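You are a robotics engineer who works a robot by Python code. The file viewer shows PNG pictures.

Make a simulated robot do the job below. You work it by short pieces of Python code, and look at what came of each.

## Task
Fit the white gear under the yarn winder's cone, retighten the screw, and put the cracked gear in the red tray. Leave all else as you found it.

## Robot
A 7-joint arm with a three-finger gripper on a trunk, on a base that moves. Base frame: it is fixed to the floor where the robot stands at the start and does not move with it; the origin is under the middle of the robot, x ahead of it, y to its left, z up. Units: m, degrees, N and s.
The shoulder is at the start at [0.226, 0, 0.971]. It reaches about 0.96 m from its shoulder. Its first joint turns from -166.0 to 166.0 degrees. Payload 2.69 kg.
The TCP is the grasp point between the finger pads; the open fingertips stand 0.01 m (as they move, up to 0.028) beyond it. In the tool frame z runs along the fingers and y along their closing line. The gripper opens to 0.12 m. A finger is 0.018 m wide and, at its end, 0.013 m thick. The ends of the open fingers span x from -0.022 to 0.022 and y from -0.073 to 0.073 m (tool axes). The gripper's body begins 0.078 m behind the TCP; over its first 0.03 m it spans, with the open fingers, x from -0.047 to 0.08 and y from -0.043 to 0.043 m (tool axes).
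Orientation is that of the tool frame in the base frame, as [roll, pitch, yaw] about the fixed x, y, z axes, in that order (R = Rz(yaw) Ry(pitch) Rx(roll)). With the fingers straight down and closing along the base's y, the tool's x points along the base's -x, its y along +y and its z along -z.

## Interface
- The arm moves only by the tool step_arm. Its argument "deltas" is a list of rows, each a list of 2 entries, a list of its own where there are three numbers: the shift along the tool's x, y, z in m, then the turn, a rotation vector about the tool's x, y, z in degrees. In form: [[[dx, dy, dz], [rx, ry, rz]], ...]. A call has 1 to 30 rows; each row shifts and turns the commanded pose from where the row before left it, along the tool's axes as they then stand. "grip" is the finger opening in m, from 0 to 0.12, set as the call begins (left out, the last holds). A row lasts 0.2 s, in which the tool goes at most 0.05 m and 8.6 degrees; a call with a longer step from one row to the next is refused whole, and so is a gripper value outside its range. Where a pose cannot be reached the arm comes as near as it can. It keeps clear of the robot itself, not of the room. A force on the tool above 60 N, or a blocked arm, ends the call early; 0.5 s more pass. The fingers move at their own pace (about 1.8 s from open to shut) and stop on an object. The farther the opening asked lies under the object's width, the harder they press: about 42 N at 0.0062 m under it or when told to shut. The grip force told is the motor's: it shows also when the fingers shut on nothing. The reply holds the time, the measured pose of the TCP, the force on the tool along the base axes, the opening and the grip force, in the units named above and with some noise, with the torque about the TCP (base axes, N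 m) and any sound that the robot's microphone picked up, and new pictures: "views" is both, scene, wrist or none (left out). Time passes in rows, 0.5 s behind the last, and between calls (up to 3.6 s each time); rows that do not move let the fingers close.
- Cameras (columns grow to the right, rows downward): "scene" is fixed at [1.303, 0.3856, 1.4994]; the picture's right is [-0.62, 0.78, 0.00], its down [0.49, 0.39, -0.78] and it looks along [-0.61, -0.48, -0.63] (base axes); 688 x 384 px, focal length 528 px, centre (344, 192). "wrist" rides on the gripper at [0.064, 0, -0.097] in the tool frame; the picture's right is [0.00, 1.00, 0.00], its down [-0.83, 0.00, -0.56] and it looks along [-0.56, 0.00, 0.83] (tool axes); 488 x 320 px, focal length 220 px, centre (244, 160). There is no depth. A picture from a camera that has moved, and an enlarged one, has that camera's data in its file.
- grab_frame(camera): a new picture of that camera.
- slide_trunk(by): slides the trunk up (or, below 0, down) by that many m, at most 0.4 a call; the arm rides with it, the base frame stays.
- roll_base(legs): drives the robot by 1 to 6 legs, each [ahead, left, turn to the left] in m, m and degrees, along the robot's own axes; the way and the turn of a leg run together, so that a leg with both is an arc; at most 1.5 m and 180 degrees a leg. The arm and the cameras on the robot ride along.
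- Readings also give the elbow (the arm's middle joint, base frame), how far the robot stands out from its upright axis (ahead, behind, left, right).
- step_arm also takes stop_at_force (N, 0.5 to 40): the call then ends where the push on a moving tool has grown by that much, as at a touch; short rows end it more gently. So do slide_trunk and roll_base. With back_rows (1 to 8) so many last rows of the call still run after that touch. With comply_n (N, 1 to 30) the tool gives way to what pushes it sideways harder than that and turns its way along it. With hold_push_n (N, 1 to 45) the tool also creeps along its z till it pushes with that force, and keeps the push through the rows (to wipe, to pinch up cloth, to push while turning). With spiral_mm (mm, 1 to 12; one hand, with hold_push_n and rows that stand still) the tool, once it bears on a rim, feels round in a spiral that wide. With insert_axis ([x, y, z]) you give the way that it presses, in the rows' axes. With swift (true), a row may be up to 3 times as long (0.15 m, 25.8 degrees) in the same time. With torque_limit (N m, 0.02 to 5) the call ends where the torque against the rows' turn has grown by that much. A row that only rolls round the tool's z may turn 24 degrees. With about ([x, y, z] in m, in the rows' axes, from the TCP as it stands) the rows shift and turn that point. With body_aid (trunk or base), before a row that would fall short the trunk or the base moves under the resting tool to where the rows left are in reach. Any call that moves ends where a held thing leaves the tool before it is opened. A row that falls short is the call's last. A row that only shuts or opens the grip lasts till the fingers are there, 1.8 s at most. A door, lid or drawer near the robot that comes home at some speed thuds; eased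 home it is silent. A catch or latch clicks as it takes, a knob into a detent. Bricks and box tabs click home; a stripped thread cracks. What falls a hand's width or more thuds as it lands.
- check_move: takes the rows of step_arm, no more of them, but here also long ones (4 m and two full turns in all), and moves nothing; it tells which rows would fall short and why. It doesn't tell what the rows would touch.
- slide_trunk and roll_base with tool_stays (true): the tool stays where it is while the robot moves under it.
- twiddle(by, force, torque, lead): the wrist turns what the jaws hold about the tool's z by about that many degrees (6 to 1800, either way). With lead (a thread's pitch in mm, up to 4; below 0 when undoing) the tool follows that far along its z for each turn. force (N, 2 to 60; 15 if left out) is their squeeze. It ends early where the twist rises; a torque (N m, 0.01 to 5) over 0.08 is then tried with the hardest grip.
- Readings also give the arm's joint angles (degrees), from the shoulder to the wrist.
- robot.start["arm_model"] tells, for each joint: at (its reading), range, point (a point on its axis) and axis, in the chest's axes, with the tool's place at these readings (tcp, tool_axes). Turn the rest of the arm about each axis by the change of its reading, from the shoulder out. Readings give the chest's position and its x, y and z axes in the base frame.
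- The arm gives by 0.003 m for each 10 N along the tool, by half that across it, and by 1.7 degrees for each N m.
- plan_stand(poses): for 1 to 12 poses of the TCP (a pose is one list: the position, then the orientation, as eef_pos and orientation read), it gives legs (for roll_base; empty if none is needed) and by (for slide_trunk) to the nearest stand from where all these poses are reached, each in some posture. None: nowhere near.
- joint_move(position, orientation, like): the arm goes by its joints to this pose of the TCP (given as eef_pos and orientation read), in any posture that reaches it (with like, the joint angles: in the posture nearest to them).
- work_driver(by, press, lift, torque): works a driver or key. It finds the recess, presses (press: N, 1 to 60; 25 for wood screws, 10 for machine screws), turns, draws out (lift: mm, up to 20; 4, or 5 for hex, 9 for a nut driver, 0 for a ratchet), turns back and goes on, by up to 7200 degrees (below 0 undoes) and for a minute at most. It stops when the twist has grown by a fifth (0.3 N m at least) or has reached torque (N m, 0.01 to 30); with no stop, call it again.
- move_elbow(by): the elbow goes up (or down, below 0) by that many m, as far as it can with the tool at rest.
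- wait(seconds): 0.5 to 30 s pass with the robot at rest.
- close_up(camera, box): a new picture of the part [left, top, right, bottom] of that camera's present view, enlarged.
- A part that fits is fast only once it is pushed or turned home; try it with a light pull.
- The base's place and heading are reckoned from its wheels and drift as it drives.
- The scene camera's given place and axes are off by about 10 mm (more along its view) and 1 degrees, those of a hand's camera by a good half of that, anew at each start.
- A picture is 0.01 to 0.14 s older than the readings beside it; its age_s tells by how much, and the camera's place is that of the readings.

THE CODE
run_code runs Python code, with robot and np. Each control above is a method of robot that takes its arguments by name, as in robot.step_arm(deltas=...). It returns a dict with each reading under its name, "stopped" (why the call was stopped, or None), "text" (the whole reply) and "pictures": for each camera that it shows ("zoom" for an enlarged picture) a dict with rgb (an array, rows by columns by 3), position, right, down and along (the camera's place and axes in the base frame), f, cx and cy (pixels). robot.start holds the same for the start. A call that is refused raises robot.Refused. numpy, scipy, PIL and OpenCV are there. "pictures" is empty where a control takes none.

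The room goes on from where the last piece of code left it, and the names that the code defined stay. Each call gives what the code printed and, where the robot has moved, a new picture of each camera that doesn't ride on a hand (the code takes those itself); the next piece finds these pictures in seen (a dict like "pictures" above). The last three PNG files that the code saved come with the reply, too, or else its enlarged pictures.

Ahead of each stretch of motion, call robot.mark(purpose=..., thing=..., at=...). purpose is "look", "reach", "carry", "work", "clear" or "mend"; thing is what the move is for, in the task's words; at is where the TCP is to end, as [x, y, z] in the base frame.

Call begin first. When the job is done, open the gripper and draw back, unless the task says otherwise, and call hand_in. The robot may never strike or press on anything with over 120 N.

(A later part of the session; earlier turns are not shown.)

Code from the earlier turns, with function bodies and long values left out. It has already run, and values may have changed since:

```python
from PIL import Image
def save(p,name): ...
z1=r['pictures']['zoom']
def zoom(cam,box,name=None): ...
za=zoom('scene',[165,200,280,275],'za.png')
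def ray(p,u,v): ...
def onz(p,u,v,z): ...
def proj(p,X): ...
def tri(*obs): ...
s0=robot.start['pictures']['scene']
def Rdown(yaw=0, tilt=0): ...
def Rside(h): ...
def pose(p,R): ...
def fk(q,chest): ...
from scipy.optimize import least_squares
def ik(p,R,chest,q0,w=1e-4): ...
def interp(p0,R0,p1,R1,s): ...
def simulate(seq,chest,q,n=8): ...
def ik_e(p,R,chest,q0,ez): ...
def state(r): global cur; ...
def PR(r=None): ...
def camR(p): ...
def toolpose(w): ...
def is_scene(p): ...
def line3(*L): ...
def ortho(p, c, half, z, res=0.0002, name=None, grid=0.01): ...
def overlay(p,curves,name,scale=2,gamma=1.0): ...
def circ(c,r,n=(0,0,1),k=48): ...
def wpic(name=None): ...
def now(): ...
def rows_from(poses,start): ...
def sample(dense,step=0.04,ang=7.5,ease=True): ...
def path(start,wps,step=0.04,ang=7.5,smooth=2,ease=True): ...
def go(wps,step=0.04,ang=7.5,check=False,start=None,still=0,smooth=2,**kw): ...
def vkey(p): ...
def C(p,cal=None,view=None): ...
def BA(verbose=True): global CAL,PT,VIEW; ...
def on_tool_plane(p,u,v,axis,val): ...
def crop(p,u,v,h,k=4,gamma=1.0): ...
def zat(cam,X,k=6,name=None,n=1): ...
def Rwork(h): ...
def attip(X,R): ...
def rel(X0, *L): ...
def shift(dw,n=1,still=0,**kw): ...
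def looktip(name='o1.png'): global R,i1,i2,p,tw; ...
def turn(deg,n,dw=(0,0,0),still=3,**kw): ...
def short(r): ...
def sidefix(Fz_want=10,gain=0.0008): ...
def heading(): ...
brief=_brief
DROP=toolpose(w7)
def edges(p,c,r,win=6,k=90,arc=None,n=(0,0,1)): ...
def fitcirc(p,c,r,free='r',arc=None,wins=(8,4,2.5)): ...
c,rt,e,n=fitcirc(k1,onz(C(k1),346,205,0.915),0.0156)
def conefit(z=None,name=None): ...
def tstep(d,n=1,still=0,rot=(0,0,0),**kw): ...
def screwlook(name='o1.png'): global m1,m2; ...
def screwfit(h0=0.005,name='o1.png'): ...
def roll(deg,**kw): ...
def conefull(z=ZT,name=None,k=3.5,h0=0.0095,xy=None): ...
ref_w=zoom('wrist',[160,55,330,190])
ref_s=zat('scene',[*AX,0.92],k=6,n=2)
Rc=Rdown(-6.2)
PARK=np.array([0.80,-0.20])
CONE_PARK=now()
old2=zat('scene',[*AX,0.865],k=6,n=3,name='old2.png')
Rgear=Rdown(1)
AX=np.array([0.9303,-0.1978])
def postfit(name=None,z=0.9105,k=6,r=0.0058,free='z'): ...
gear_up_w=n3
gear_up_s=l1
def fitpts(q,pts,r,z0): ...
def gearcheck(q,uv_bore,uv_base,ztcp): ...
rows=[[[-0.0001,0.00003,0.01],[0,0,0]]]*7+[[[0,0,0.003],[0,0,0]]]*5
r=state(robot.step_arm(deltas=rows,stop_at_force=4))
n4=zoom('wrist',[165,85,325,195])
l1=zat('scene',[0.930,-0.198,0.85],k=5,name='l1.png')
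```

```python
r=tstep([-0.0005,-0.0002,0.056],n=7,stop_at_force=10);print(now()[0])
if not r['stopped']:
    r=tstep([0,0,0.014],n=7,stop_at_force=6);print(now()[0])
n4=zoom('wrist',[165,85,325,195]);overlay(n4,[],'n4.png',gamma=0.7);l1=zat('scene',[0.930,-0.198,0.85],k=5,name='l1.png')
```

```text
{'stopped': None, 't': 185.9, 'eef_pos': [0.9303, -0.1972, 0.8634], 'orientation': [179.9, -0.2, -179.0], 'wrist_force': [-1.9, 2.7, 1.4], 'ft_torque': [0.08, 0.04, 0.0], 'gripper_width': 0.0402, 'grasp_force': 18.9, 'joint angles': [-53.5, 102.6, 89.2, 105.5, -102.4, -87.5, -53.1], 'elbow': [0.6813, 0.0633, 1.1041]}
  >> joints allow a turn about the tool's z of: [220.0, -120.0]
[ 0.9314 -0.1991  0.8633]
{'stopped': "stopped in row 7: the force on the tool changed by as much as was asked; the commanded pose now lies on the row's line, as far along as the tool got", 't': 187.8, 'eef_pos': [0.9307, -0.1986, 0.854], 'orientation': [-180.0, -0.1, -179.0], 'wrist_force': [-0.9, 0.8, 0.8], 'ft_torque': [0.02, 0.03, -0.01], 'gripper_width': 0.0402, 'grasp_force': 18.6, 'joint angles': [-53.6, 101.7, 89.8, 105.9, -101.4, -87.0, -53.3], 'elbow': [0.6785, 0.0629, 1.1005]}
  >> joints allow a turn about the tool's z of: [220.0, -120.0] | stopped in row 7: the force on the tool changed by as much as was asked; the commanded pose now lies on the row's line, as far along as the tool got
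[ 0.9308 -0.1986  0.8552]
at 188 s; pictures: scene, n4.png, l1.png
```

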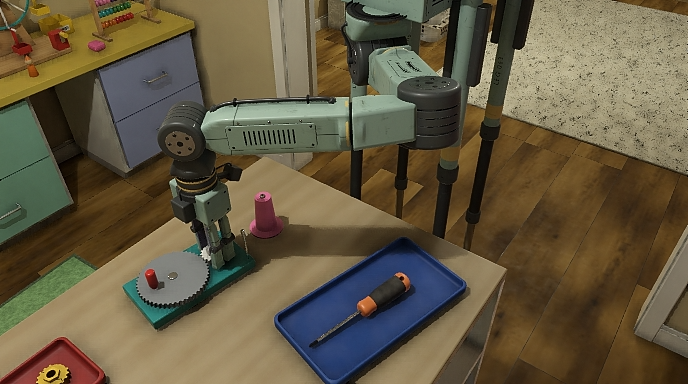

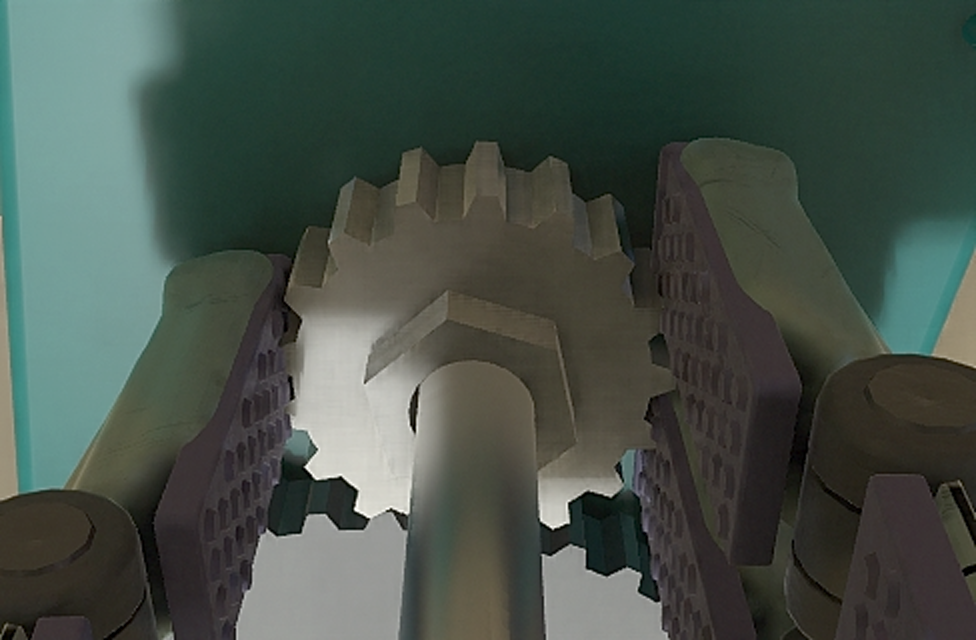

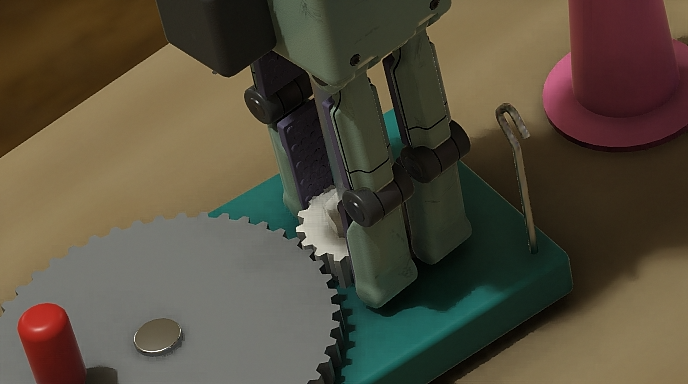

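```python
robot.mark(purpose='clear',thing='white gear',at=[*AX,0.95])
r=tstep([0,0,0],grip=0.05)
robot.mark(purpose='reach',thing='cone',at=CONE_PARK[0].tolist())
st=now()
wp=[(st[0]+[0,0,0.085],Rgear),([0.92,-0.199,0.96],Rgear),([0.81,-0.2,0.955],Rc),([*PARK,0.925],Rc),([*PARK,0.885],Rc)]
print(np.array([a for a,b in path(st,wp,step=0.03)]))
r=go(wp,start=st,step=0.03,still=3)
c,hh=conefull(z=0.878,xy=PARK,h0=0.0045,name='o2.png')
new2=zoom('scene',[(s0['cx']-old2['cx']/6),(s0['cy']-old2['cy']/6),(s0['cx']+(688-old2['cx'])/6),(s0['cy']+(384-old2['cy'])/6)],'new2.png')
Image.fromarray(np.hstack([ortho(q_,[0.935,-0.198],(0.035,0.035),0.8375,res=0.0001) for q_ in (old2,new2)])).save('o1.png')
```

```text
{'stopped': None, 't': 188.4, 'eef_pos': [0.9308, -0.1994, 0.8542], 'orientation': [-179.9, -0.1, -179.0], 'wrist_force': [0.8, -0.2, -0.8], 'ft_torque': [0.01, 0.0, -0.02], 'gripper_width': 0.0498, 'grasp_force': 0.1, 'joint angles': [-53.5, 101.7, 89.8, 105.8, -101.4, -87.0, -53.3], 'elbow': [0.6802, 0.063, 1.1007]}
  >> mean force: [0.02, -0.01, 0.07] | joints allow a turn about the tool's z of: [220.0, -120.0]
[[ 0.9317 -0.2     0.8679]
 [ 0.9317 -0.2     0.8959]
 [ 0.9309 -0.1999  0.924 ]
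 [ 0.9249 -0.1994  0.9511]
 [ 0.8983 -0.1993  0.9578]
 [ 0.8703 -0.1995  0.9577]
 [ 0.8424 -0.1997  0.9557]
 [ 0.8151 -0.1999  0.9497]
 [ 0.8017 -0.2     0.927 ]
 [ 0.8    -0.2     0.899 ]
 [ 0.8    -0.2     0.885 ]]
{'stopped': None, 't': 191.3, 'eef_pos': [0.7982, -0.1965, 0.885], 'orientation': [179.9, 0.0, 173.4], 'wrist_force': [-0.5, -0.3, 0.1], 'ft_torque': [-0.02, 0.03, 0.01], 'gripper_width': 0.0498, 'grasp_force': 0.0, 'joint angles': [-67.6, 103.6, 79.9, 130.2, -106.8, -88.8, -57.3], 'elbow': [0.6085, 0.1098, 1.1178]}
  >> mean force: [0.04, 0.17, -0.6] | joints allow a turn about the tool's z of: [230.0, -120.0]
cone [ 0.7996 -0.2008  0.877 ] 0.041 78 in tool [-0.0012 -0.002   0.0084] head 0.0042 r 0.0043 tcp [ 0.7987 -0.1987  0.8854] [179.9784  -0.0744 173.6248]
at 191 s; pictures: scene, o2.png, new2.png, o1.png
```

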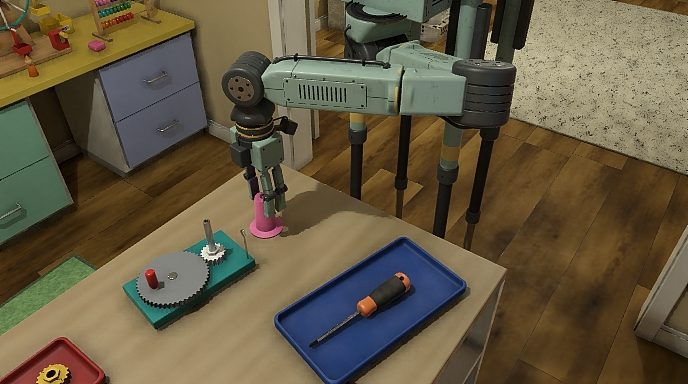

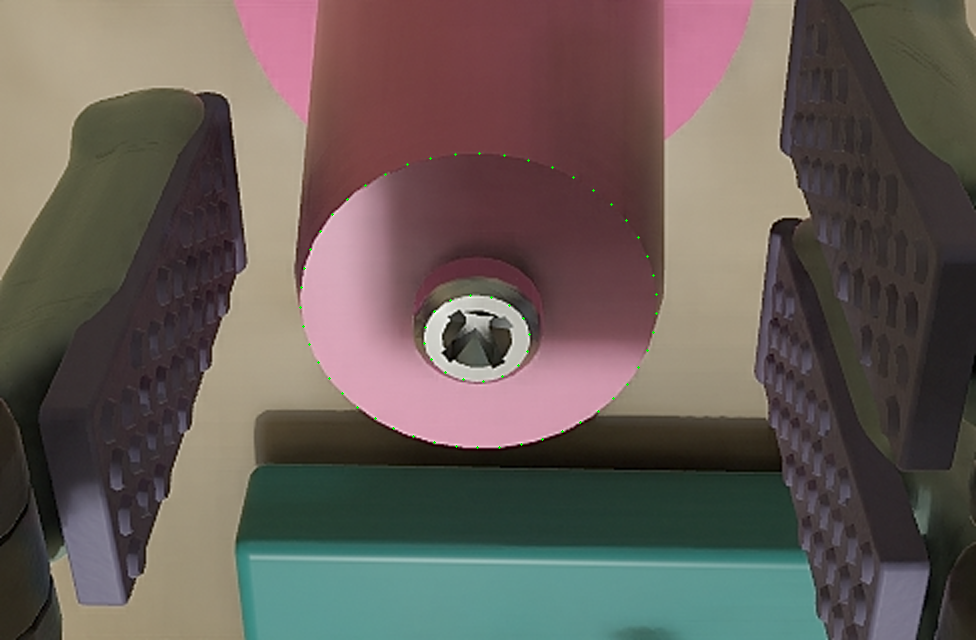

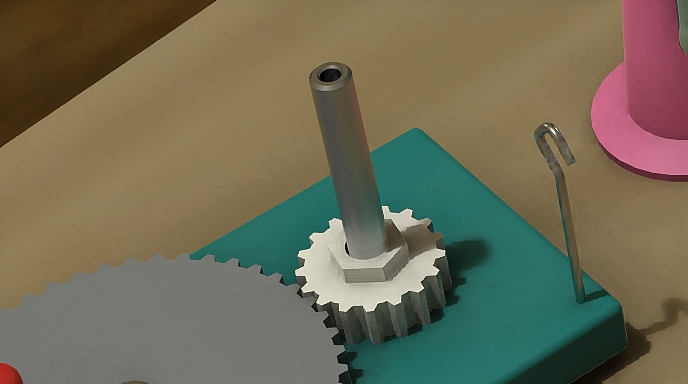

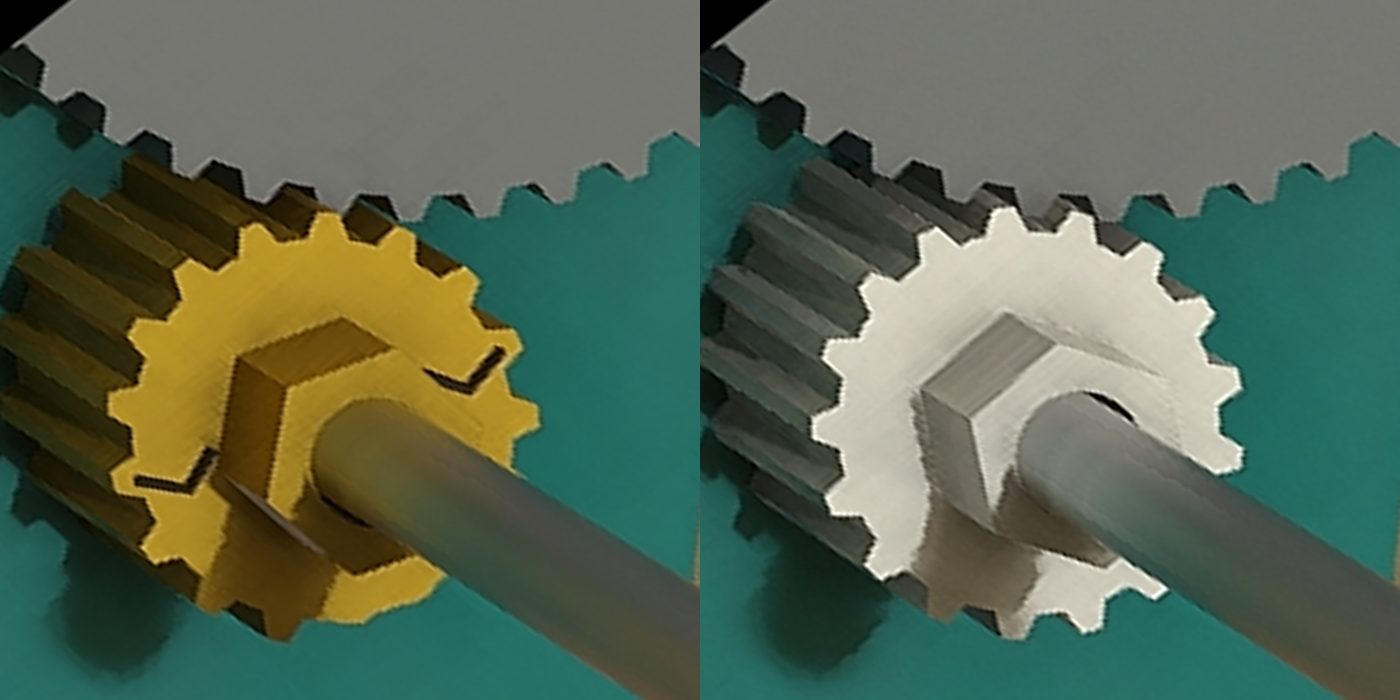

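```python
r=tstep([-0.0012,-0.0026,0.005],n=2,grip=0.042)
r=tstep([0,0,0],grip=0.029,still=1)
robot.mark(purpose='carry',thing='cone',at=[*AX,0.917])
Rk=Rdown(13.2);st=now();print(st[0])
wp=[(st[0]+[0,0,0.11],Rc),([0.87,-0.199,1.012],Rk),([*AX,1.008],Rk),([*AX,0.999],Rk)]
print(np.array([a for a,b in path(st,wp,step=0.025)]))
r=go(wp,start=st,step=0.025,still=4)
wk=wpic();p,R=toolpose(wk);print(p,R.as_euler('xyz',degrees=True))
cw=zoom('wrist',[160,55,330,190]);cs=zoom('scene',[(s0['cx']-ref_s['cx']/6),(s0['cy']-ref_s['cy']/6),(s0['cx']+(688-ref_s['cx'])/6),(s0['cy']+(384-ref_s['cy'])/6)])
Image.fromarray(np.hstack([ref_s['rgb'],cs['rgb']]).astype(np.uint8)).save('o1.png');Image.fromarray(np.hstack([ref_w['rgb'],cw['rgb']]).astype(np.uint8)).save('o2.png')
```

```text
{'stopped': None, 't': 192.1, 'eef_pos': [0.801, -0.1993, 0.8799], 'orientation': [179.9, 0.0, 173.4], 'wrist_force': [0.9, -0.4, 0.1], 'ft_torque': [-0.01, 0.03, -0.02], 'gripper_width': 0.042, 'grasp_force': 0.0, 'joint angles': [-66.9, 103.3, 80.9, 130.2, -106.0, -88.3, -57.8], 'elbow': [0.6159, 0.1083, 1.1159]}
  >> joints allow a turn about the tool's z of: [230.0, -120.0]
{'stopped': None, 't': 193.5, 'eef_pos': [0.801, -0.1993, 0.88], 'orientation': [-180.0, 0.0, 173.4], 'wrist_force': [0.6, 0.2, 0.3], 'ft_torque': [0.0, 0.01, -0.02], 'gripper_width': 0.0346, 'grasp_force': 24.7, 'joint angles': [-66.9, 103.3, 80.8, 130.2, -106.0, -88.3, -57.8], 'elbow': [0.6159, 0.1083, 1.1159]}
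  >> mean force: [0.36, -0.2, 0.08] | joints allow a turn about the tool's z of: [230.0, -120.0]
[ 0.7997 -0.2008  0.8792]
[[ 0.7997 -0.2008  0.8912]
 [ 0.7997 -0.2008  0.9151]
 [ 0.7997 -0.2008  0.939 ]
 [ 0.803  -0.2007  0.9627]
 [ 0.8118 -0.2005  0.9846]
 [ 0.8302 -0.2     0.9991]
 [ 0.8531 -0.1994  1.0057]
 [ 0.8767 -0.1989  1.0098]
 [ 0.9005 -0.1984  1.01  ]
 [ 0.9242 -0.1979  1.0071]
 [ 0.9303 -0.1978  0.999 ]]
{'stopped': None, 't': 196.6, 'eef_pos': [0.9295, -0.1977, 0.9994], 'orientation': [-179.8, 0.1, -167.0], 'wrist_force': [-0.3, 0.4, -0.5], 'ft_torque': [0.01, -0.03, -0.01], 'gripper_width': 0.0346, 'grasp_force': 25.0, 'joint angles': [-52.9, 110.3, 76.6, 97.7, -112.2, -99.5, -62.2], 'elbow': [0.6746, 0.0471, 1.158]}
  >> mean force: [0.49, -0.07, -0.4] | joints allow a turn about the tool's z of: [240.0, -110.0]
[ 0.9288 -0.198   1.0002] [-179.7315   -0.1148 -167.042 ]
at 197 s; pictures: scene, o1.png, o2.png
```

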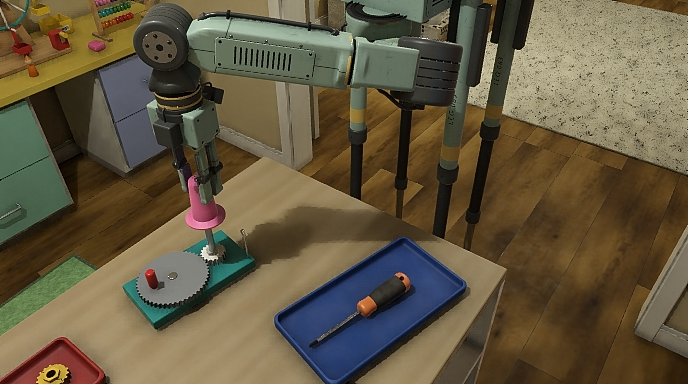

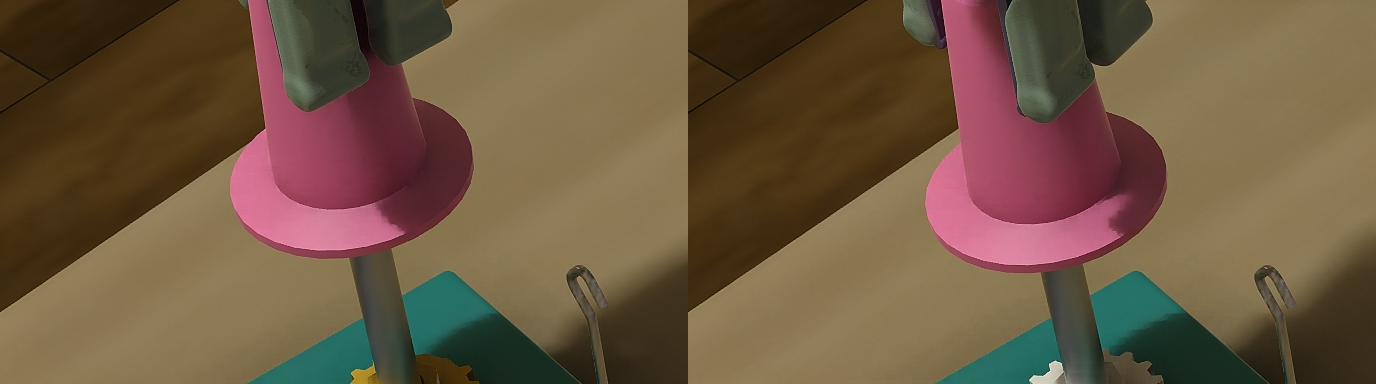

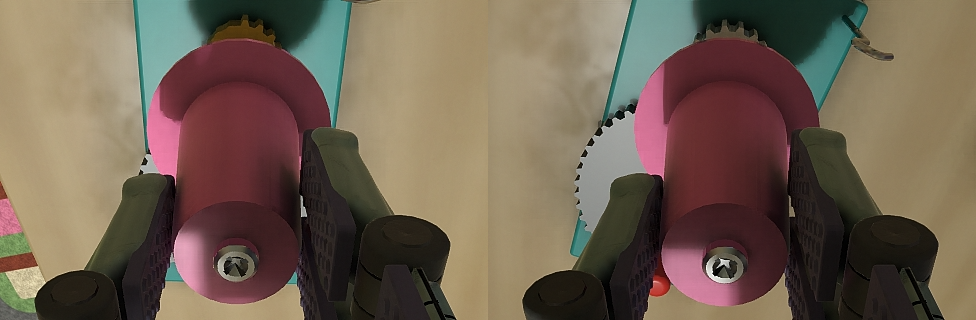

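```python
pt,_,e,n=fitcirc(old2,onz(C(old2),330,75,0.911),0.005,wins=(3,2,2));print('post top (scene)',pt,e, 'gear centre (scene) 0.9274 -0.1953')
def flange_s(q,uv,z):
    c,rr,e,n=fitcirc(q,onz(C(q),*uv,z),0.0326,arc=[(-50,-15),(130,170),(20,100)],wins=(5,3,2));print('flange (scene)',c,round(rr,5),e);return c
fa=flange_s(ref_s,(351,173),0.8415+0.0885);fb=flange_s(cs,(358,187),0.8415+0.0832)
def flange_w(q):
    p,R=toolpose(q);yaw=R.as_euler('xyz',degrees=True)[2]-180
    t,_,e,n=fitcirc(q,p+R.apply([0,0.0007,0.003]),rt,free='z',wins=(8,4,2))
    f_,rr,e2,n=fitcirc(q,t+R.apply([0,0,0.073]),0.0326,free='r',arc=[(yaw+100,yaw+290)],wins=(8,4,2))
    print('top in tool',R.inv().apply(t-p),'flange in tool',R.inv().apply(f_-p),round(rr,5),'world',t,f_);return t,f_
flange_w(ref_w);flange_w(cw)
for q_,pts in ((ref_w,[(213,30),(227,20),(245,16),(260,21),(272,33)]),(cw,[(209,33),(222,23),(238,19),(253,23),(267,32)])):
    P_=np.array([onz(C(q_,view={}),u,v,0.8225) for u,v in pts]);s=least_squares(lambda x:np.linalg.norm(P_[:,:2]-x,axis=1)-0.0215,AX,x_scale=1e-3);print('gear centre (wrist)',s.x)
overlay(cs,[circ(fb,0.0326),np.array([[*pt[:2],z] for z in np.arange(0.84,0.93,0.004)]),fb],'o1.png');
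```

```text
post top (scene) [ 0.9279 -0.1951  0.911 ] 0.081 gear centre (scene) 0.9274 -0.1953
flange (scene) [ 0.9289 -0.1934  0.93  ] 0.03255 0.065
flange (scene) [ 0.9284 -0.1926  0.9247] 0.03246 0.051
top in tool [0.0004 0.0001 0.0033] flange in tool [0.0006 0.0002 0.0763] 0.03227 world [ 0.9303 -0.1978  1.0028] [ 0.9297 -0.1979  0.9298]
top in tool [0.0003 0.0001 0.0025] flange in tool [0.0011 0.     0.0755] 0.03228 world [ 0.9284 -0.198   0.9977] [ 0.9277 -0.1986  0.9247]
gear centre (wrist) [ 0.932  -0.1979]
gear centre (wrist) [ 0.931  -0.1993]
at 197 s; pictures: o1.png
```

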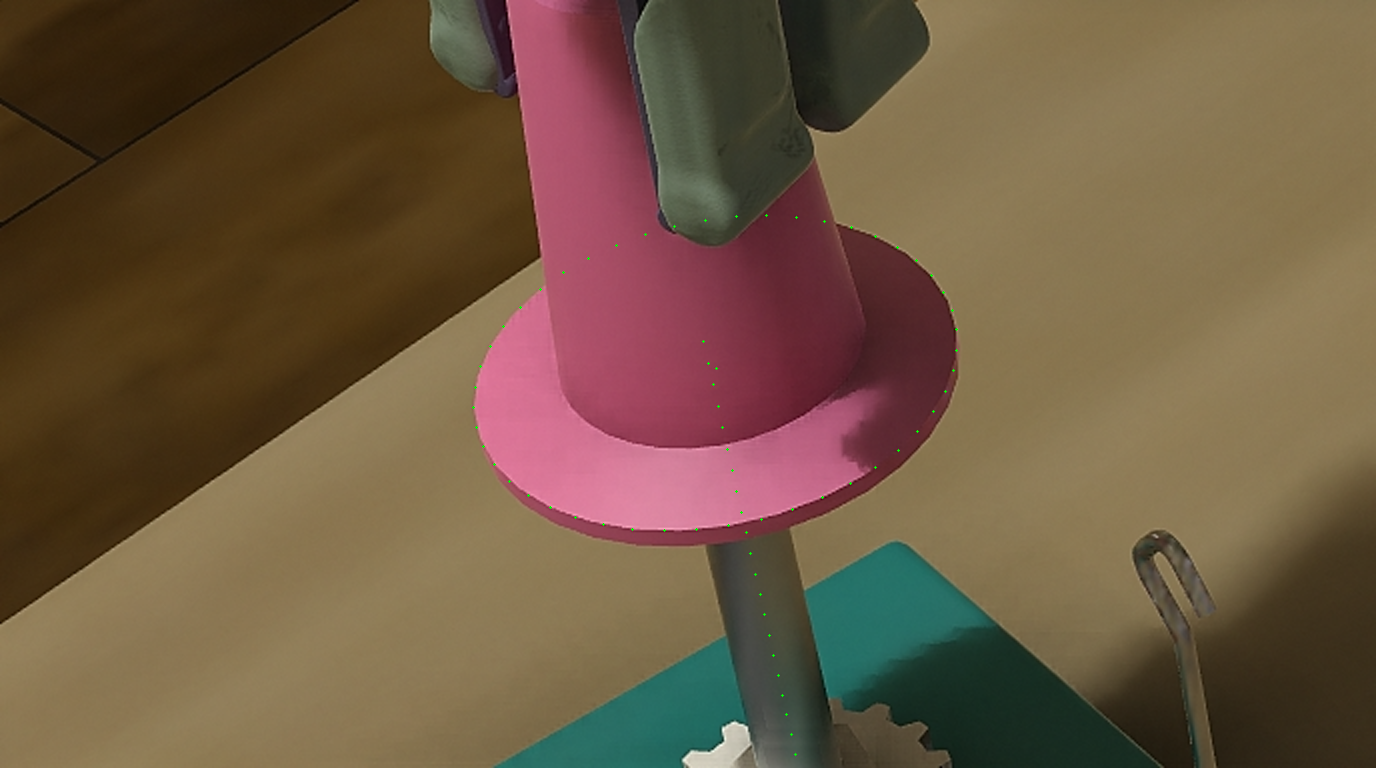

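```python
r=shift(np.array([0.0009,-0.0008,-0.01]),n=2)
r=shift(np.array([0,0,-0.02]),n=8,stop_at_force=5);print(now()[0])
if not r['stopped']:
    r=shift(np.array([0,0,-0.03]),n=6,stop_at_force=8);print(now()[0])
p,R=now();c,hh=conefull(z=p[2]-0.0028,xy=p[:2],h0=0.0045,name='o2.png');l1=zat('scene',[0.930,-0.198,0.885],k=4,name='l1.png')
```

```text
{'stopped': None, 't': 197.5, 'eef_pos': [0.9324, -0.1994, 0.989], 'orientation': [-179.8, 0.1, -167.1], 'wrist_force': [-0.2, 0.4, -1.1], 'ft_torque': [-0.02, -0.02, 0.01], 'gripper_width': 0.0346, 'grasp_force': 25.0, 'joint angles': [-52.6, 109.4, 77.3, 98.1, -111.3, -98.9, -62.4], 'elbow': [0.6754, 0.0484, 1.1545]}
  >> joints allow a turn about the tool's z of: [240.0, -110.0]
{'stopped': None, 't': 199.5, 'eef_pos': [0.9317, -0.1985, 0.9698], 'orientation': [180.0, 0.0, -167.0], 'wrist_force': [-0.1, 2.4, 0.7], 'ft_torque': [0.11, 0.08, -0.01], 'gripper_width': 0.0346, 'grasp_force': 25.2, 'joint angles': [-52.9, 108.5, 79.2, 99.6, -110.2, -97.0, -62.8], 'elbow': [0.6757, 0.0525, 1.1503]}
  >> joints allow a turn about the tool's z of: [240.0, -110.0]
[ 0.9309 -0.1994  0.9685]
{'stopped': None, 't': 201.1, 'eef_pos': [0.9317, -0.1986, 0.9404], 'orientation': [-179.8, 0.1, -167.0], 'wrist_force': [0.5, 0.0, -0.3], 'ft_torque': [-0.02, -0.02, 0.02], 'gripper_width': 0.0346, 'grasp_force': 25.2, 'joint angles': [-53.3, 106.0, 81.1, 101.9, -107.5, -94.9, -63.6], 'elbow': [0.68, 0.0594, 1.1319]}
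  >> joints allow a turn about the tool's z of: [230.0, -110.0]
[ 0.9318 -0.1979  0.9398]
cone [ 0.9323 -0.1978  0.9366] 0.045 84 in tool [-0.0005 -0.      0.0031] head 0.0042 r 0.0043 tcp [ 0.9318 -0.1979  0.9398] [-179.8989    0.0545 -167.0445]
at 201 s; pictures: scene, o2.png, l1.png
```

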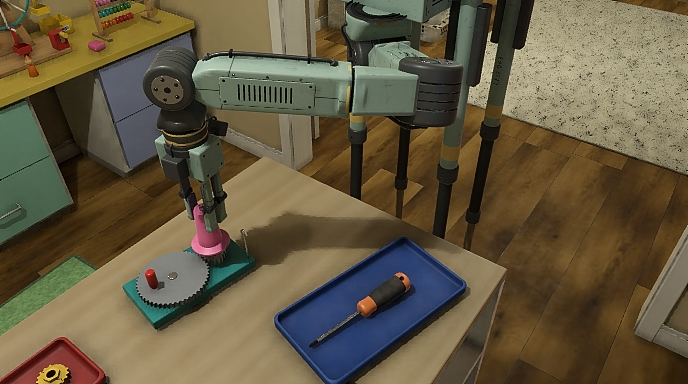

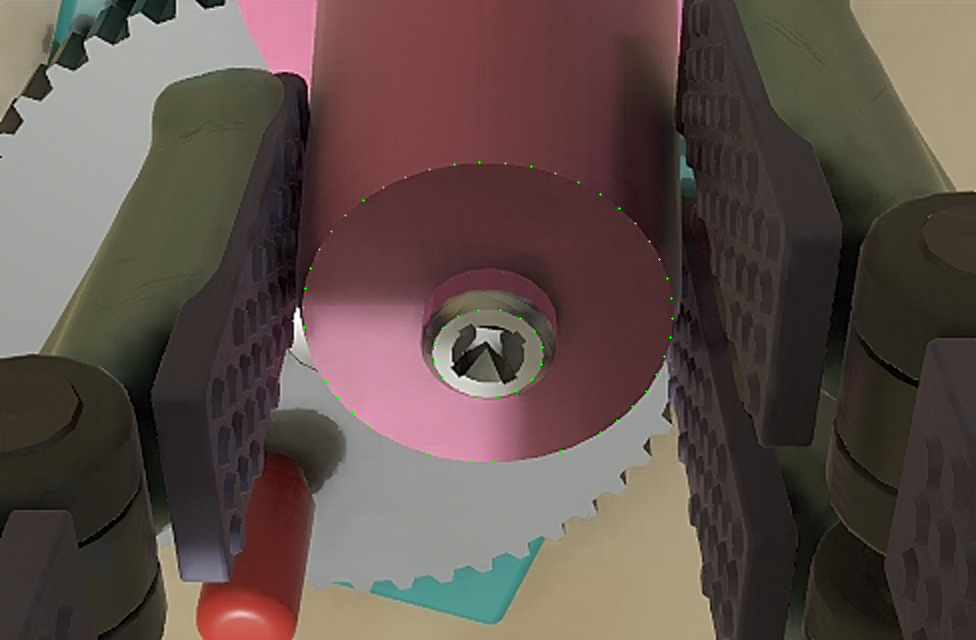

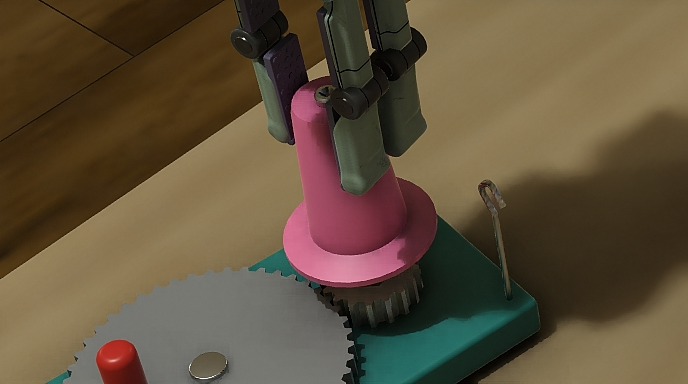

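```python
r=shift(np.array([0,0,-0.014]),n=6,stop_at_force=6)
p,R=now();c,hh=conefull(z=p[2]-0.0028,xy=p[:2],h0=0.0045,name='o1.png')
if not r['stopped'] and hh<0.0055:
    r=shift(np.array([0,0,-0.013]),n=9,stop_at_force=5)
    p,R=now();c,hh=conefull(z=p[2]-0.0028,xy=p[:2],h0=0.009 if p[2]<0.92 else 0.0045,name='o2.png')
l1=zat('scene',[0.930,-0.198,0.875],k=5,name='l1.png')
```

```text
{'stopped': None, 't': 202.6, 'eef_pos': [0.9309, -0.199, 0.9251], 'orientation': [-179.9, 0.0, -166.9], 'wrist_force': [-1.6, 1.3, 0.0], 'ft_torque': [0.05, 0.08, 0.01], 'gripper_width': 0.0346, 'grasp_force': 25.3, 'joint angles': [-53.4, 105.6, 82.7, 102.5, -106.9, -93.4, -63.7], 'elbow': [0.6818, 0.0545, 1.1294]}
  >> joints allow a turn about the tool's z of: [230.0, -110.0]
cone [ 0.9325 -0.1988  0.9225] 0.049 83 in tool [-0.0006  0.      0.0032] head 0.0043 r 0.0043 tcp [ 0.932  -0.199   0.9257] [-179.8836   -0.0605 -166.9446]
{'stopped': "stopped in row 9: the force on the tool changed by as much as was asked; the commanded pose now lies on the row's line, as far along as the tool got", 't': 204.9, 'eef_pos': [0.9312, -0.1993, 0.917], 'orientation': [-179.9, 0.0, -166.9], 'wrist_force': [-2.9, 2.8, -0.7], 'ft_torque': [0.04, 0.04, 0.0], 'gripper_width': 0.0346, 'grasp_force': 24.5, 'joint angles': [-53.4, 104.8, 83.3, 103.1, -106.0, -92.9, -64.0], 'elbow': [0.6788, 0.0602, 1.1255]}
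  >> joints allow a turn about the tool's z of: [230.0, -110.0] | stopped in row 9: the force on the tool changed by as much as was asked; the commanded pose now lies on the row's line, as far along as the tool got
cone [ 0.9317 -0.1988  0.9145] 0.053 83 in tool [-0.0003  0.      0.0031] head 0.0086 r 0.0037 tcp [ 0.9314 -0.199   0.9176] [-179.888    -0.0578 -166.9469]
at 205 s; pictures: scene, o1.png, o2.png, l1.png
```

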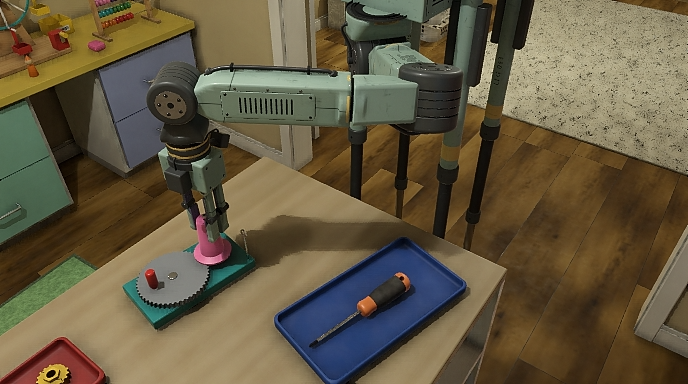

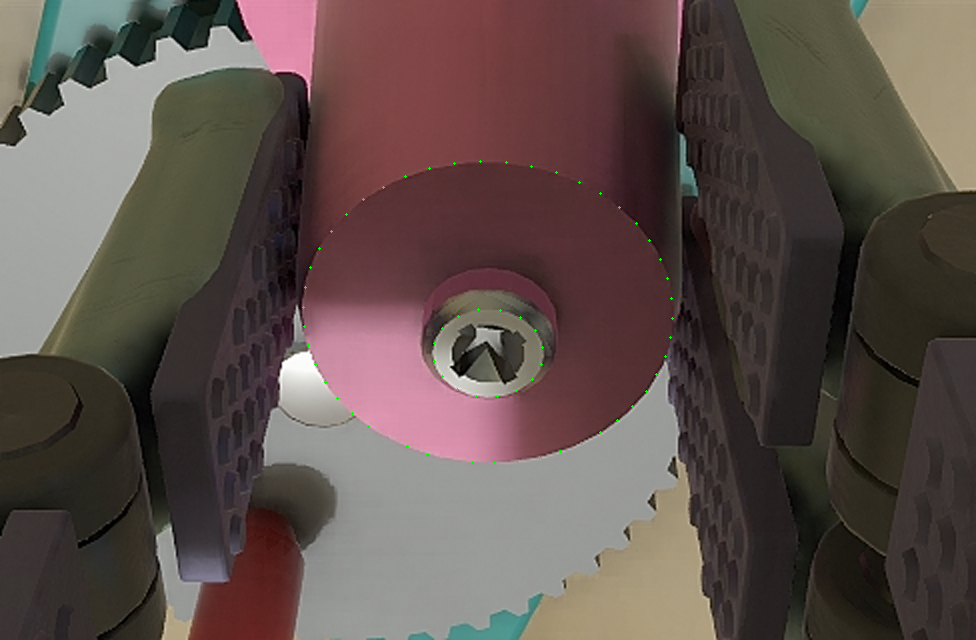

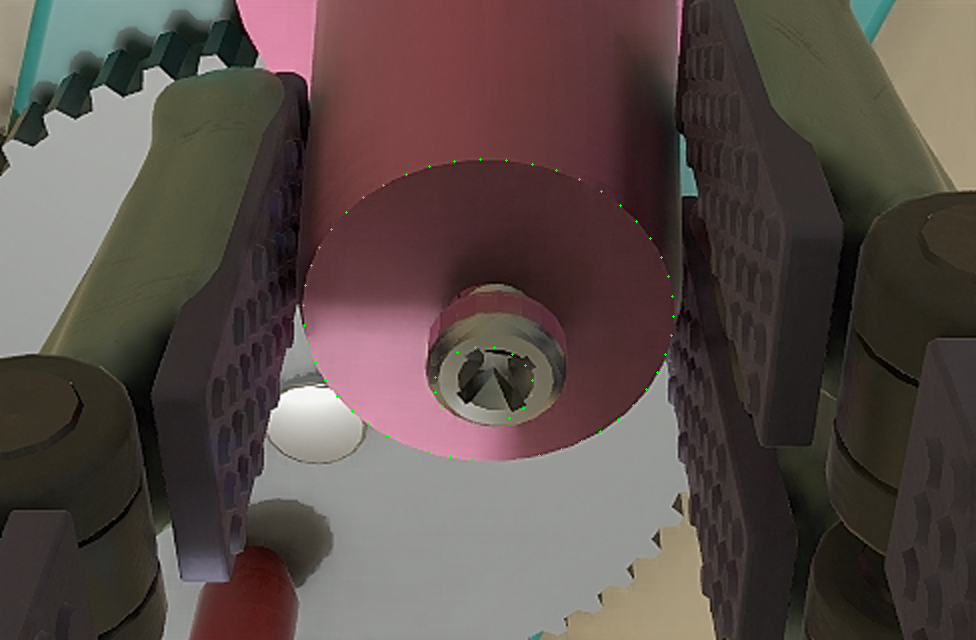

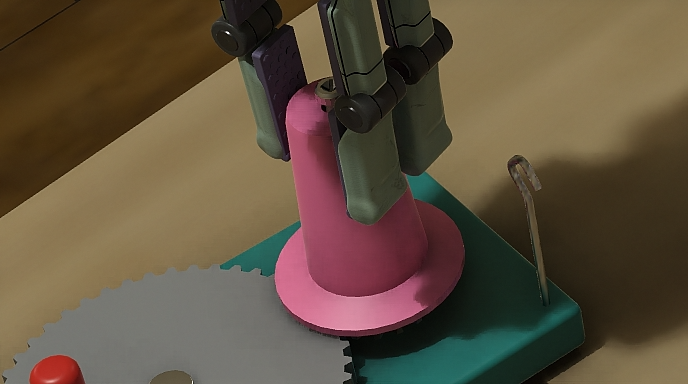

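```python
AX=np.array([0.9308,-0.1982])
robot.mark(purpose='reach',thing='screw',at=[*AX,0.947])
r=tstep([0,0,0],grip=0.041)
r=tstep([0.0003,0.0005,-0.0297],n=3)
r=tstep([0,0,0],grip=0.018)
c,hh,ct=screwfit(h0=0.009)
box=[(s0['cx']-za['cx']*s0['f']/za['f']),(s0['cy']-za['cy']*s0['f']/za['f']),(s0['cx']+(688-za['cx'])*s0['f']/za['f']),(s0['cy']+(384-za['cy'])*s0['f']/za['f'])]
za2=zoom('scene',box);Image.fromarray(np.hstack([za['rgb'],za2['rgb']]).astype(np.uint8)).save('o2.png')
```

```text
{'stopped': None, 't': 205.4, 'eef_pos': [0.9325, -0.2006, 0.917], 'orientation': [-179.9, 0.0, -167.0], 'wrist_force': [0.3, 0.6, 0.3], 'ft_torque': [0.03, -0.01, 0.0], 'gripper_width': 0.0415, 'grasp_force': 0.1, 'joint angles': [-53.3, 104.8, 83.3, 103.0, -106.0, -92.9, -64.0], 'elbow': [0.6791, 0.0585, 1.1235]}
  >> mean force: [-0.93, 1.11, 0.35] | joints allow a turn about the tool's z of: [230.0, -110.0]
{'stopped': None, 't': 206.4, 'eef_pos': [0.9307, -0.1985, 0.9483], 'orientation': [-179.9, 0.0, -166.9], 'wrist_force': [0.7, 0.4, 0.2], 'ft_torque': [-0.01, 0.01, -0.04], 'gripper_width': 0.0415, 'grasp_force': 0.1, 'joint angles': [-53.1, 106.5, 80.4, 101.2, -108.2, -95.7, -63.5], 'elbow': [0.6799, 0.0537, 1.1362]}
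  >> joints allow a turn about the tool's z of: [240.0, -110.0]
{'stopped': None, 't': 207.2, 'eef_pos': [0.9308, -0.1985, 0.9482], 'orientation': [-179.9, 0.0, -166.9], 'wrist_force': [1.0, 0.2, -0.1], 'ft_torque': [0.03, -0.02, 0.02], 'gripper_width': 0.0176, 'grasp_force': 0.2, 'joint angles': [-53.1, 106.5, 80.5, 101.2, -108.1, -95.7, -63.5], 'elbow': [0.6799, 0.0537, 1.1362]}
  >> mean force: [0.01, 0.3, 0.24] | joints allow a turn about the tool's z of: [240.0, -110.0]
cone [ 0.93   -0.1988  0.9144] 0.034 24 in tool [0.0005 0.0011 0.033 ] head top above cone 0.0089 r 0.0043 0.038 tcp [ 0.9308 -0.1997  0.9474] [-179.9854   -0.0179 -167.0116]
at 207 s; pictures: scene, o1.png, o2.png
```

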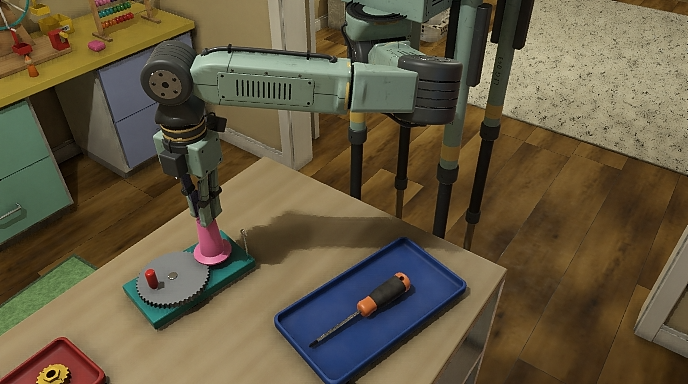

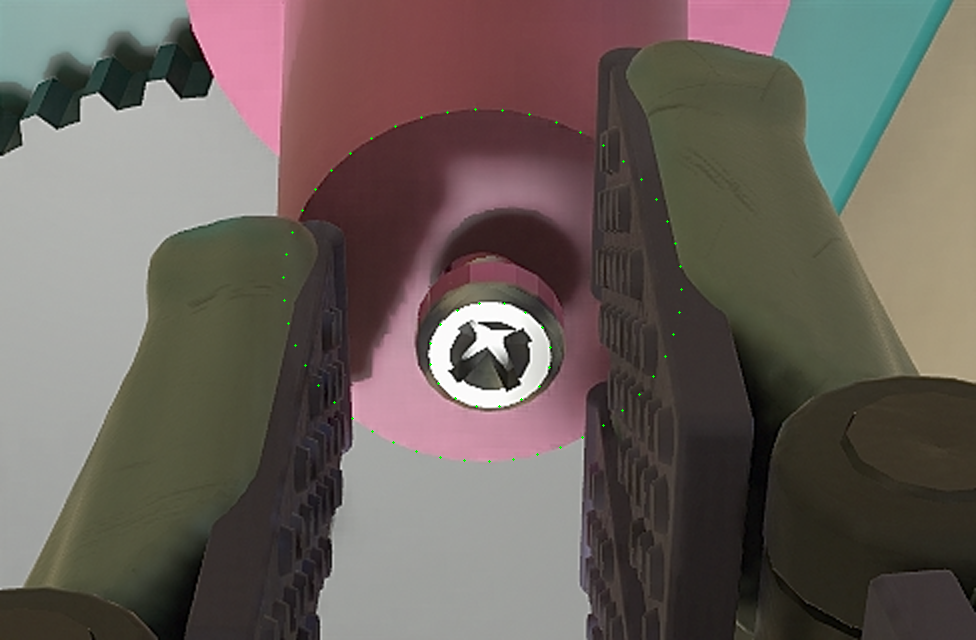

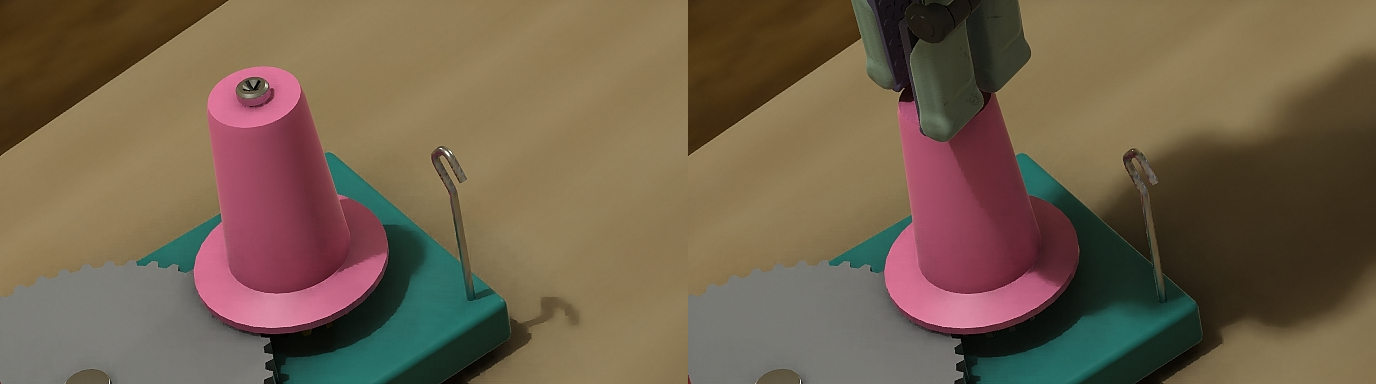

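```python
robot.mark(purpose='work',thing='screw',at=[*AX,0.943])
r=state(robot.twiddle(by=900,force=15,lead=1.0));brief(r)
AX=np.array([0.9303,-0.1985])
c,hh,ct=screwfit(h0=0.0065)
```

```text
{'stopped': None, 't': 239.2, 'eef_pos': [0.9309, -0.1953, 0.9448], 'orientation': [179.4, 0.5, 12.9], 'wrist_force': [0.0, 0.2, -0.2], 'ft_torque': [0.0, 0.0, 0.02], 'gripper_width': 0.0132, 'grasp_force': 0.1, 'joint angles': [-47.6, 87.1, 64.7, 101.2, -92.8, -115.1, 113.3], 'elbow': [0.7095, 0.0472, 1.0237]}
  >> mean force: [-0.21, 0.78, 0.36] | fingers rolled: 900.0 | strokes: 6
cone [ 0.9313 -0.1979  0.9145] 0.033 17 in tool [-0.0002  0.002   0.0301] head top above cone 0.0065 r 0.0045 0.083 tcp [ 0.9312 -0.1956  0.9446] [179.4291   0.3985  13.0097]
at 239 s; pictures: scene, o1.png
```

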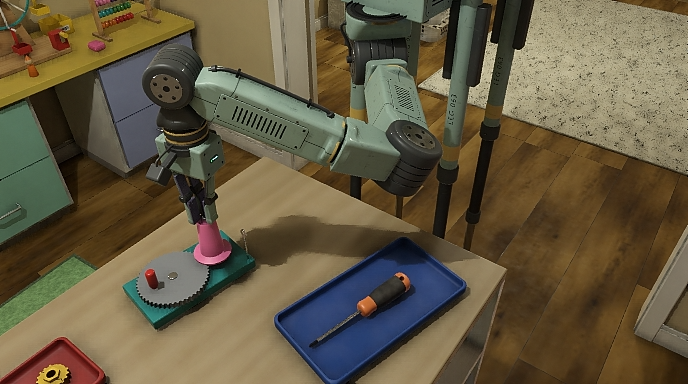

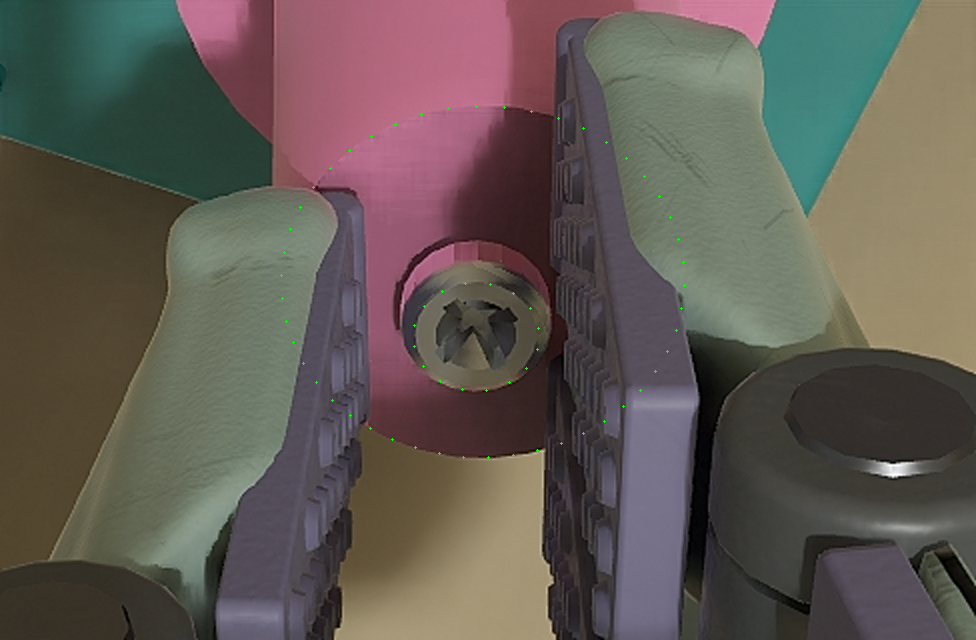

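```python
r=state(robot.move_elbow(by=0.14))
r=roll(-180,grip=0.018)
AX=np.array([0.9308,-0.1983])
r=go([([*AX,0.9452],Rdown(13))],still=2)
c,hh,ct=screwfit(h0=0.0065,name=None)
if np.abs(ct-[0,0.0006,0.0305]).max()>0.0007: tstep([ct[0],ct[1]-0.0006,ct[2]-0.0305],still=1)
r=state(robot.twiddle(by=800,force=15,lead=1.0));brief(r)
c,hh,ct=screwfit(h0=0.005)
```

```text
{'stopped': None, 't': 243.1, 'eef_pos': [0.9308, -0.1969, 0.9452], 'orientation': [-179.6, -0.5, -166.8], 'wrist_force': [-0.2, 0.4, 1.7], 'ft_torque': [0.02, 0.05, -0.01], 'gripper_width': 0.018, 'grasp_force': 0.0, 'joint angles': [-53.9, 109.3, 83.2, 101.1, -110.9, -92.5, -62.2], 'elbow': [0.673, 0.0545, 1.1521]}
  >> joints allow a turn about the tool's z of: [230.0, -110.0]
{'stopped': None, 't': 243.7, 'eef_pos': [0.9306, -0.1989, 0.944], 'orientation': [-179.8, 0.0, -167.4], 'wrist_force': [-0.2, -0.4, 0.7], 'ft_torque': [-0.04, 0.01, 0.01], 'gripper_width': 0.018, 'grasp_force': 0.0, 'joint angles': [-53.8, 109.4, 83.2, 101.6, -110.4, -92.3, -62.1], 'elbow': [0.6707, 0.0532, 1.1514]}
  >> mean force: [-0.17, -0.46, 0.37] | joints allow a turn about the tool's z of: [230.0, -110.0]
cone [ 0.9303 -0.199   0.9146] 0.034 24 in tool [ 0.0006 -0.0001  0.0292] head top above cone 0.0065 r 0.0043 0.032 tcp [ 0.9309 -0.1987  0.9438] [-179.832    -0.0649 -167.3173]
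{'stopped': None, 't': 244.2, 'eef_pos': [0.9313, -0.1994, 0.9453], 'orientation': [-179.8, 0.0, -167.4], 'wrist_force': [-0.3, -0.2, 0.0], 'ft_torque': [0.01, 0.02, -0.01], 'gripper_width': 0.018, 'grasp_force': 0.0, 'joint angles': [-53.9, 109.5, 83.1, 101.7, -110.6, -92.3, -62.2], 'elbow': [0.6707, 0.0532, 1.1514]}
  >> joints allow a turn about the tool's z of: [230.0, -110.0]
{'stopped': 'it turns too hard, or the strokes slip, at about 0.37 N m', 't': 277.3, 'eef_pos': [0.9309, -0.1983, 0.9437], 'orientation': [179.4, 0.2, -162.5], 'wrist_force': [0.1, 0.4, -0.2], 'ft_torque': [0.0, -0.07, -0.04], 'gripper_width': 0.0132, 'grasp_force': 0.1, 'joint angles': [-46.6, 86.5, 64.4, 101.5, -91.3, -116.3, -71.9], 'elbow': [0.72, 0.0406, 1.0211]}
  >> mean force: [0.86, -0.59, 0.66] | fingers rolled: 534.0 | strokes: 7 | stopped: it turns too hard, or the strokes slip, at about 0.37 N m
cone [ 0.933  -0.1984  0.9149] 0.033 24 in tool [0.0002 0.0009 0.0288] head top above cone 0.0052 r 0.0043 0.035 tcp [ 0.9335 -0.1995  0.9436] [ 179.3948    0.116  -162.3827]
at 277 s; pictures: scene, o1.png
```

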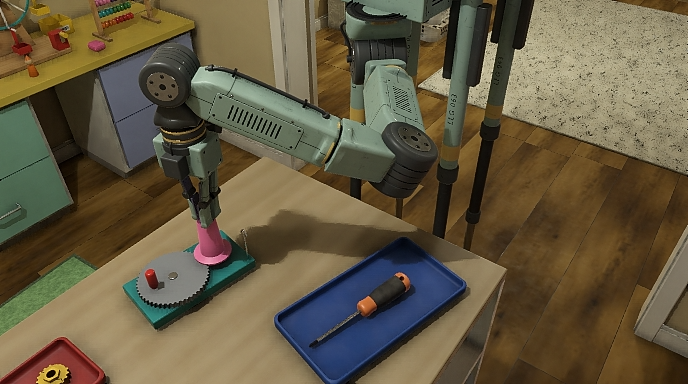

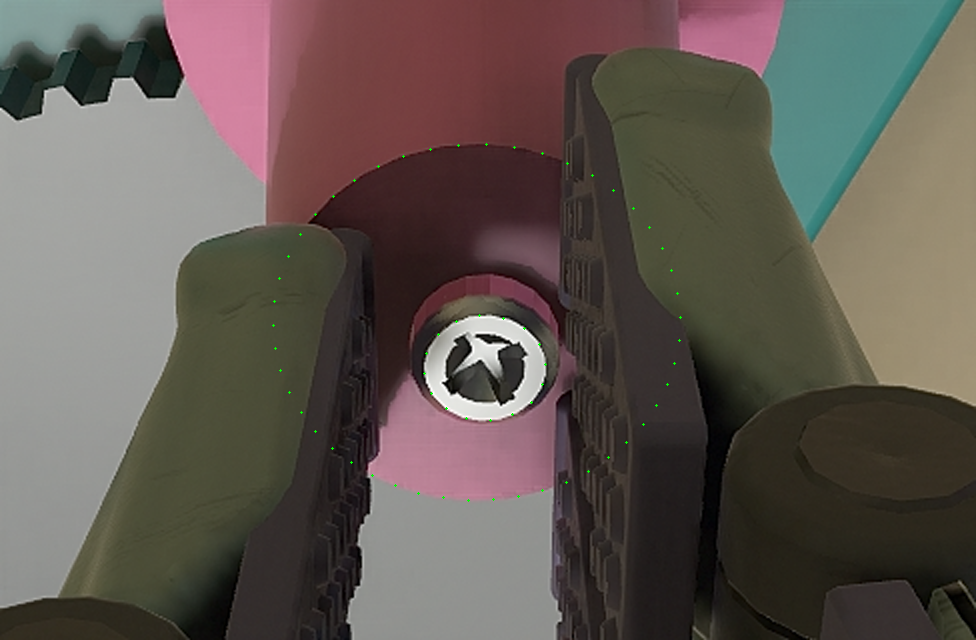

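```python
robot.mark(purpose='reach',thing='screwdriver',at=DROP[0].tolist())
st=now()
r=go([(st[0]+[0,0,0.028],Rdown(12))],start=st,grip=0.055,step=0.02,still=2)
scr_w=zat('wrist',[*AX,0.919],k=6,n=2);c,hh=conefull(h0=0.005)
Rg=Rdown(-11.8,4);pg=np.array([0.7905,0.0935,0.8365])
r=go([([0.90,-0.13,0.98],Rdown(3)),(pg+[0,-0.01,0.12],Rg),(pg+[-0.004,0,0.06],Rg),(pg+[-0.0015,0,0.02],Rg)],still=2)
w14=wpic();c2=zoom('wrist',[160,80,330,270],'c2.png');print(toolpose(w14)[0],toolpose(w14)[1].as_euler('xyz',degrees=True))
z1b=zoom('scene',[110,195,280,340]);za2=zoom('scene',box)
Image.fromarray(np.vstack([np.hstack([za['rgb'],za2['rgb']]),np.hstack([z1['rgb'],z1b['rgb']])]).astype(np.uint8)).save('o2.png')
ortho(scr_w,c,0.009,c[2]+hh,res=0.00003,name='o1.png');
```

```text
{'stopped': None, 't': 278.3, 'eef_pos': [0.9304, -0.1977, 0.9723], 'orientation': [180.0, -0.1, -168.1], 'wrist_force': [-0.5, 0.2, 0.2], 'ft_torque': [-0.01, -0.01, -0.03], 'gripper_width': 0.0548, 'grasp_force': 0.0, 'joint angles': [-48.4, 94.1, 66.9, 99.5, -98.4, -112.1, -65.6], 'elbow': [0.7084, 0.0485, 1.0659]}
  >> mean force: [-0.49, 0.5, 0.04] | joints allow a turn about the tool's z of: [230.0, -110.0]
cone [ 0.9314 -0.1975  0.9152] 0.053 90 in tool [-0.0001  0.0001  0.057 ] head 0.0052 r 0.0044 tcp [ 0.9314 -0.1977  0.9722] [ 179.889    -0.1412 -168.0038]
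{'stopped': None, 't': 281.2, 'eef_pos': [0.7898, 0.091, 0.8557], 'orientation': [-180.0, 4.1, 168.1], 'wrist_force': [-0.1, 1.1, 0.8], 'ft_torque': [-0.01, -0.02, 0.0], 'gripper_width': 0.0548, 'grasp_force': 0.1, 'joint angles': [-99.3, 92.4, 82.0, 115.3, -95.3, -92.2, -4.6], 'elbow': [0.418, 0.1647, 1.0474]}
  >> mean force: [-0.5, -0.33, -0.76] | joints allow a turn about the tool's z of: [170.0, -170.0]
[0.7898 0.0912 0.855 ] [179.9865   4.0639 168.1182]
at 281 s; pictures: scene, c2.png, o2.png, o1.png
```

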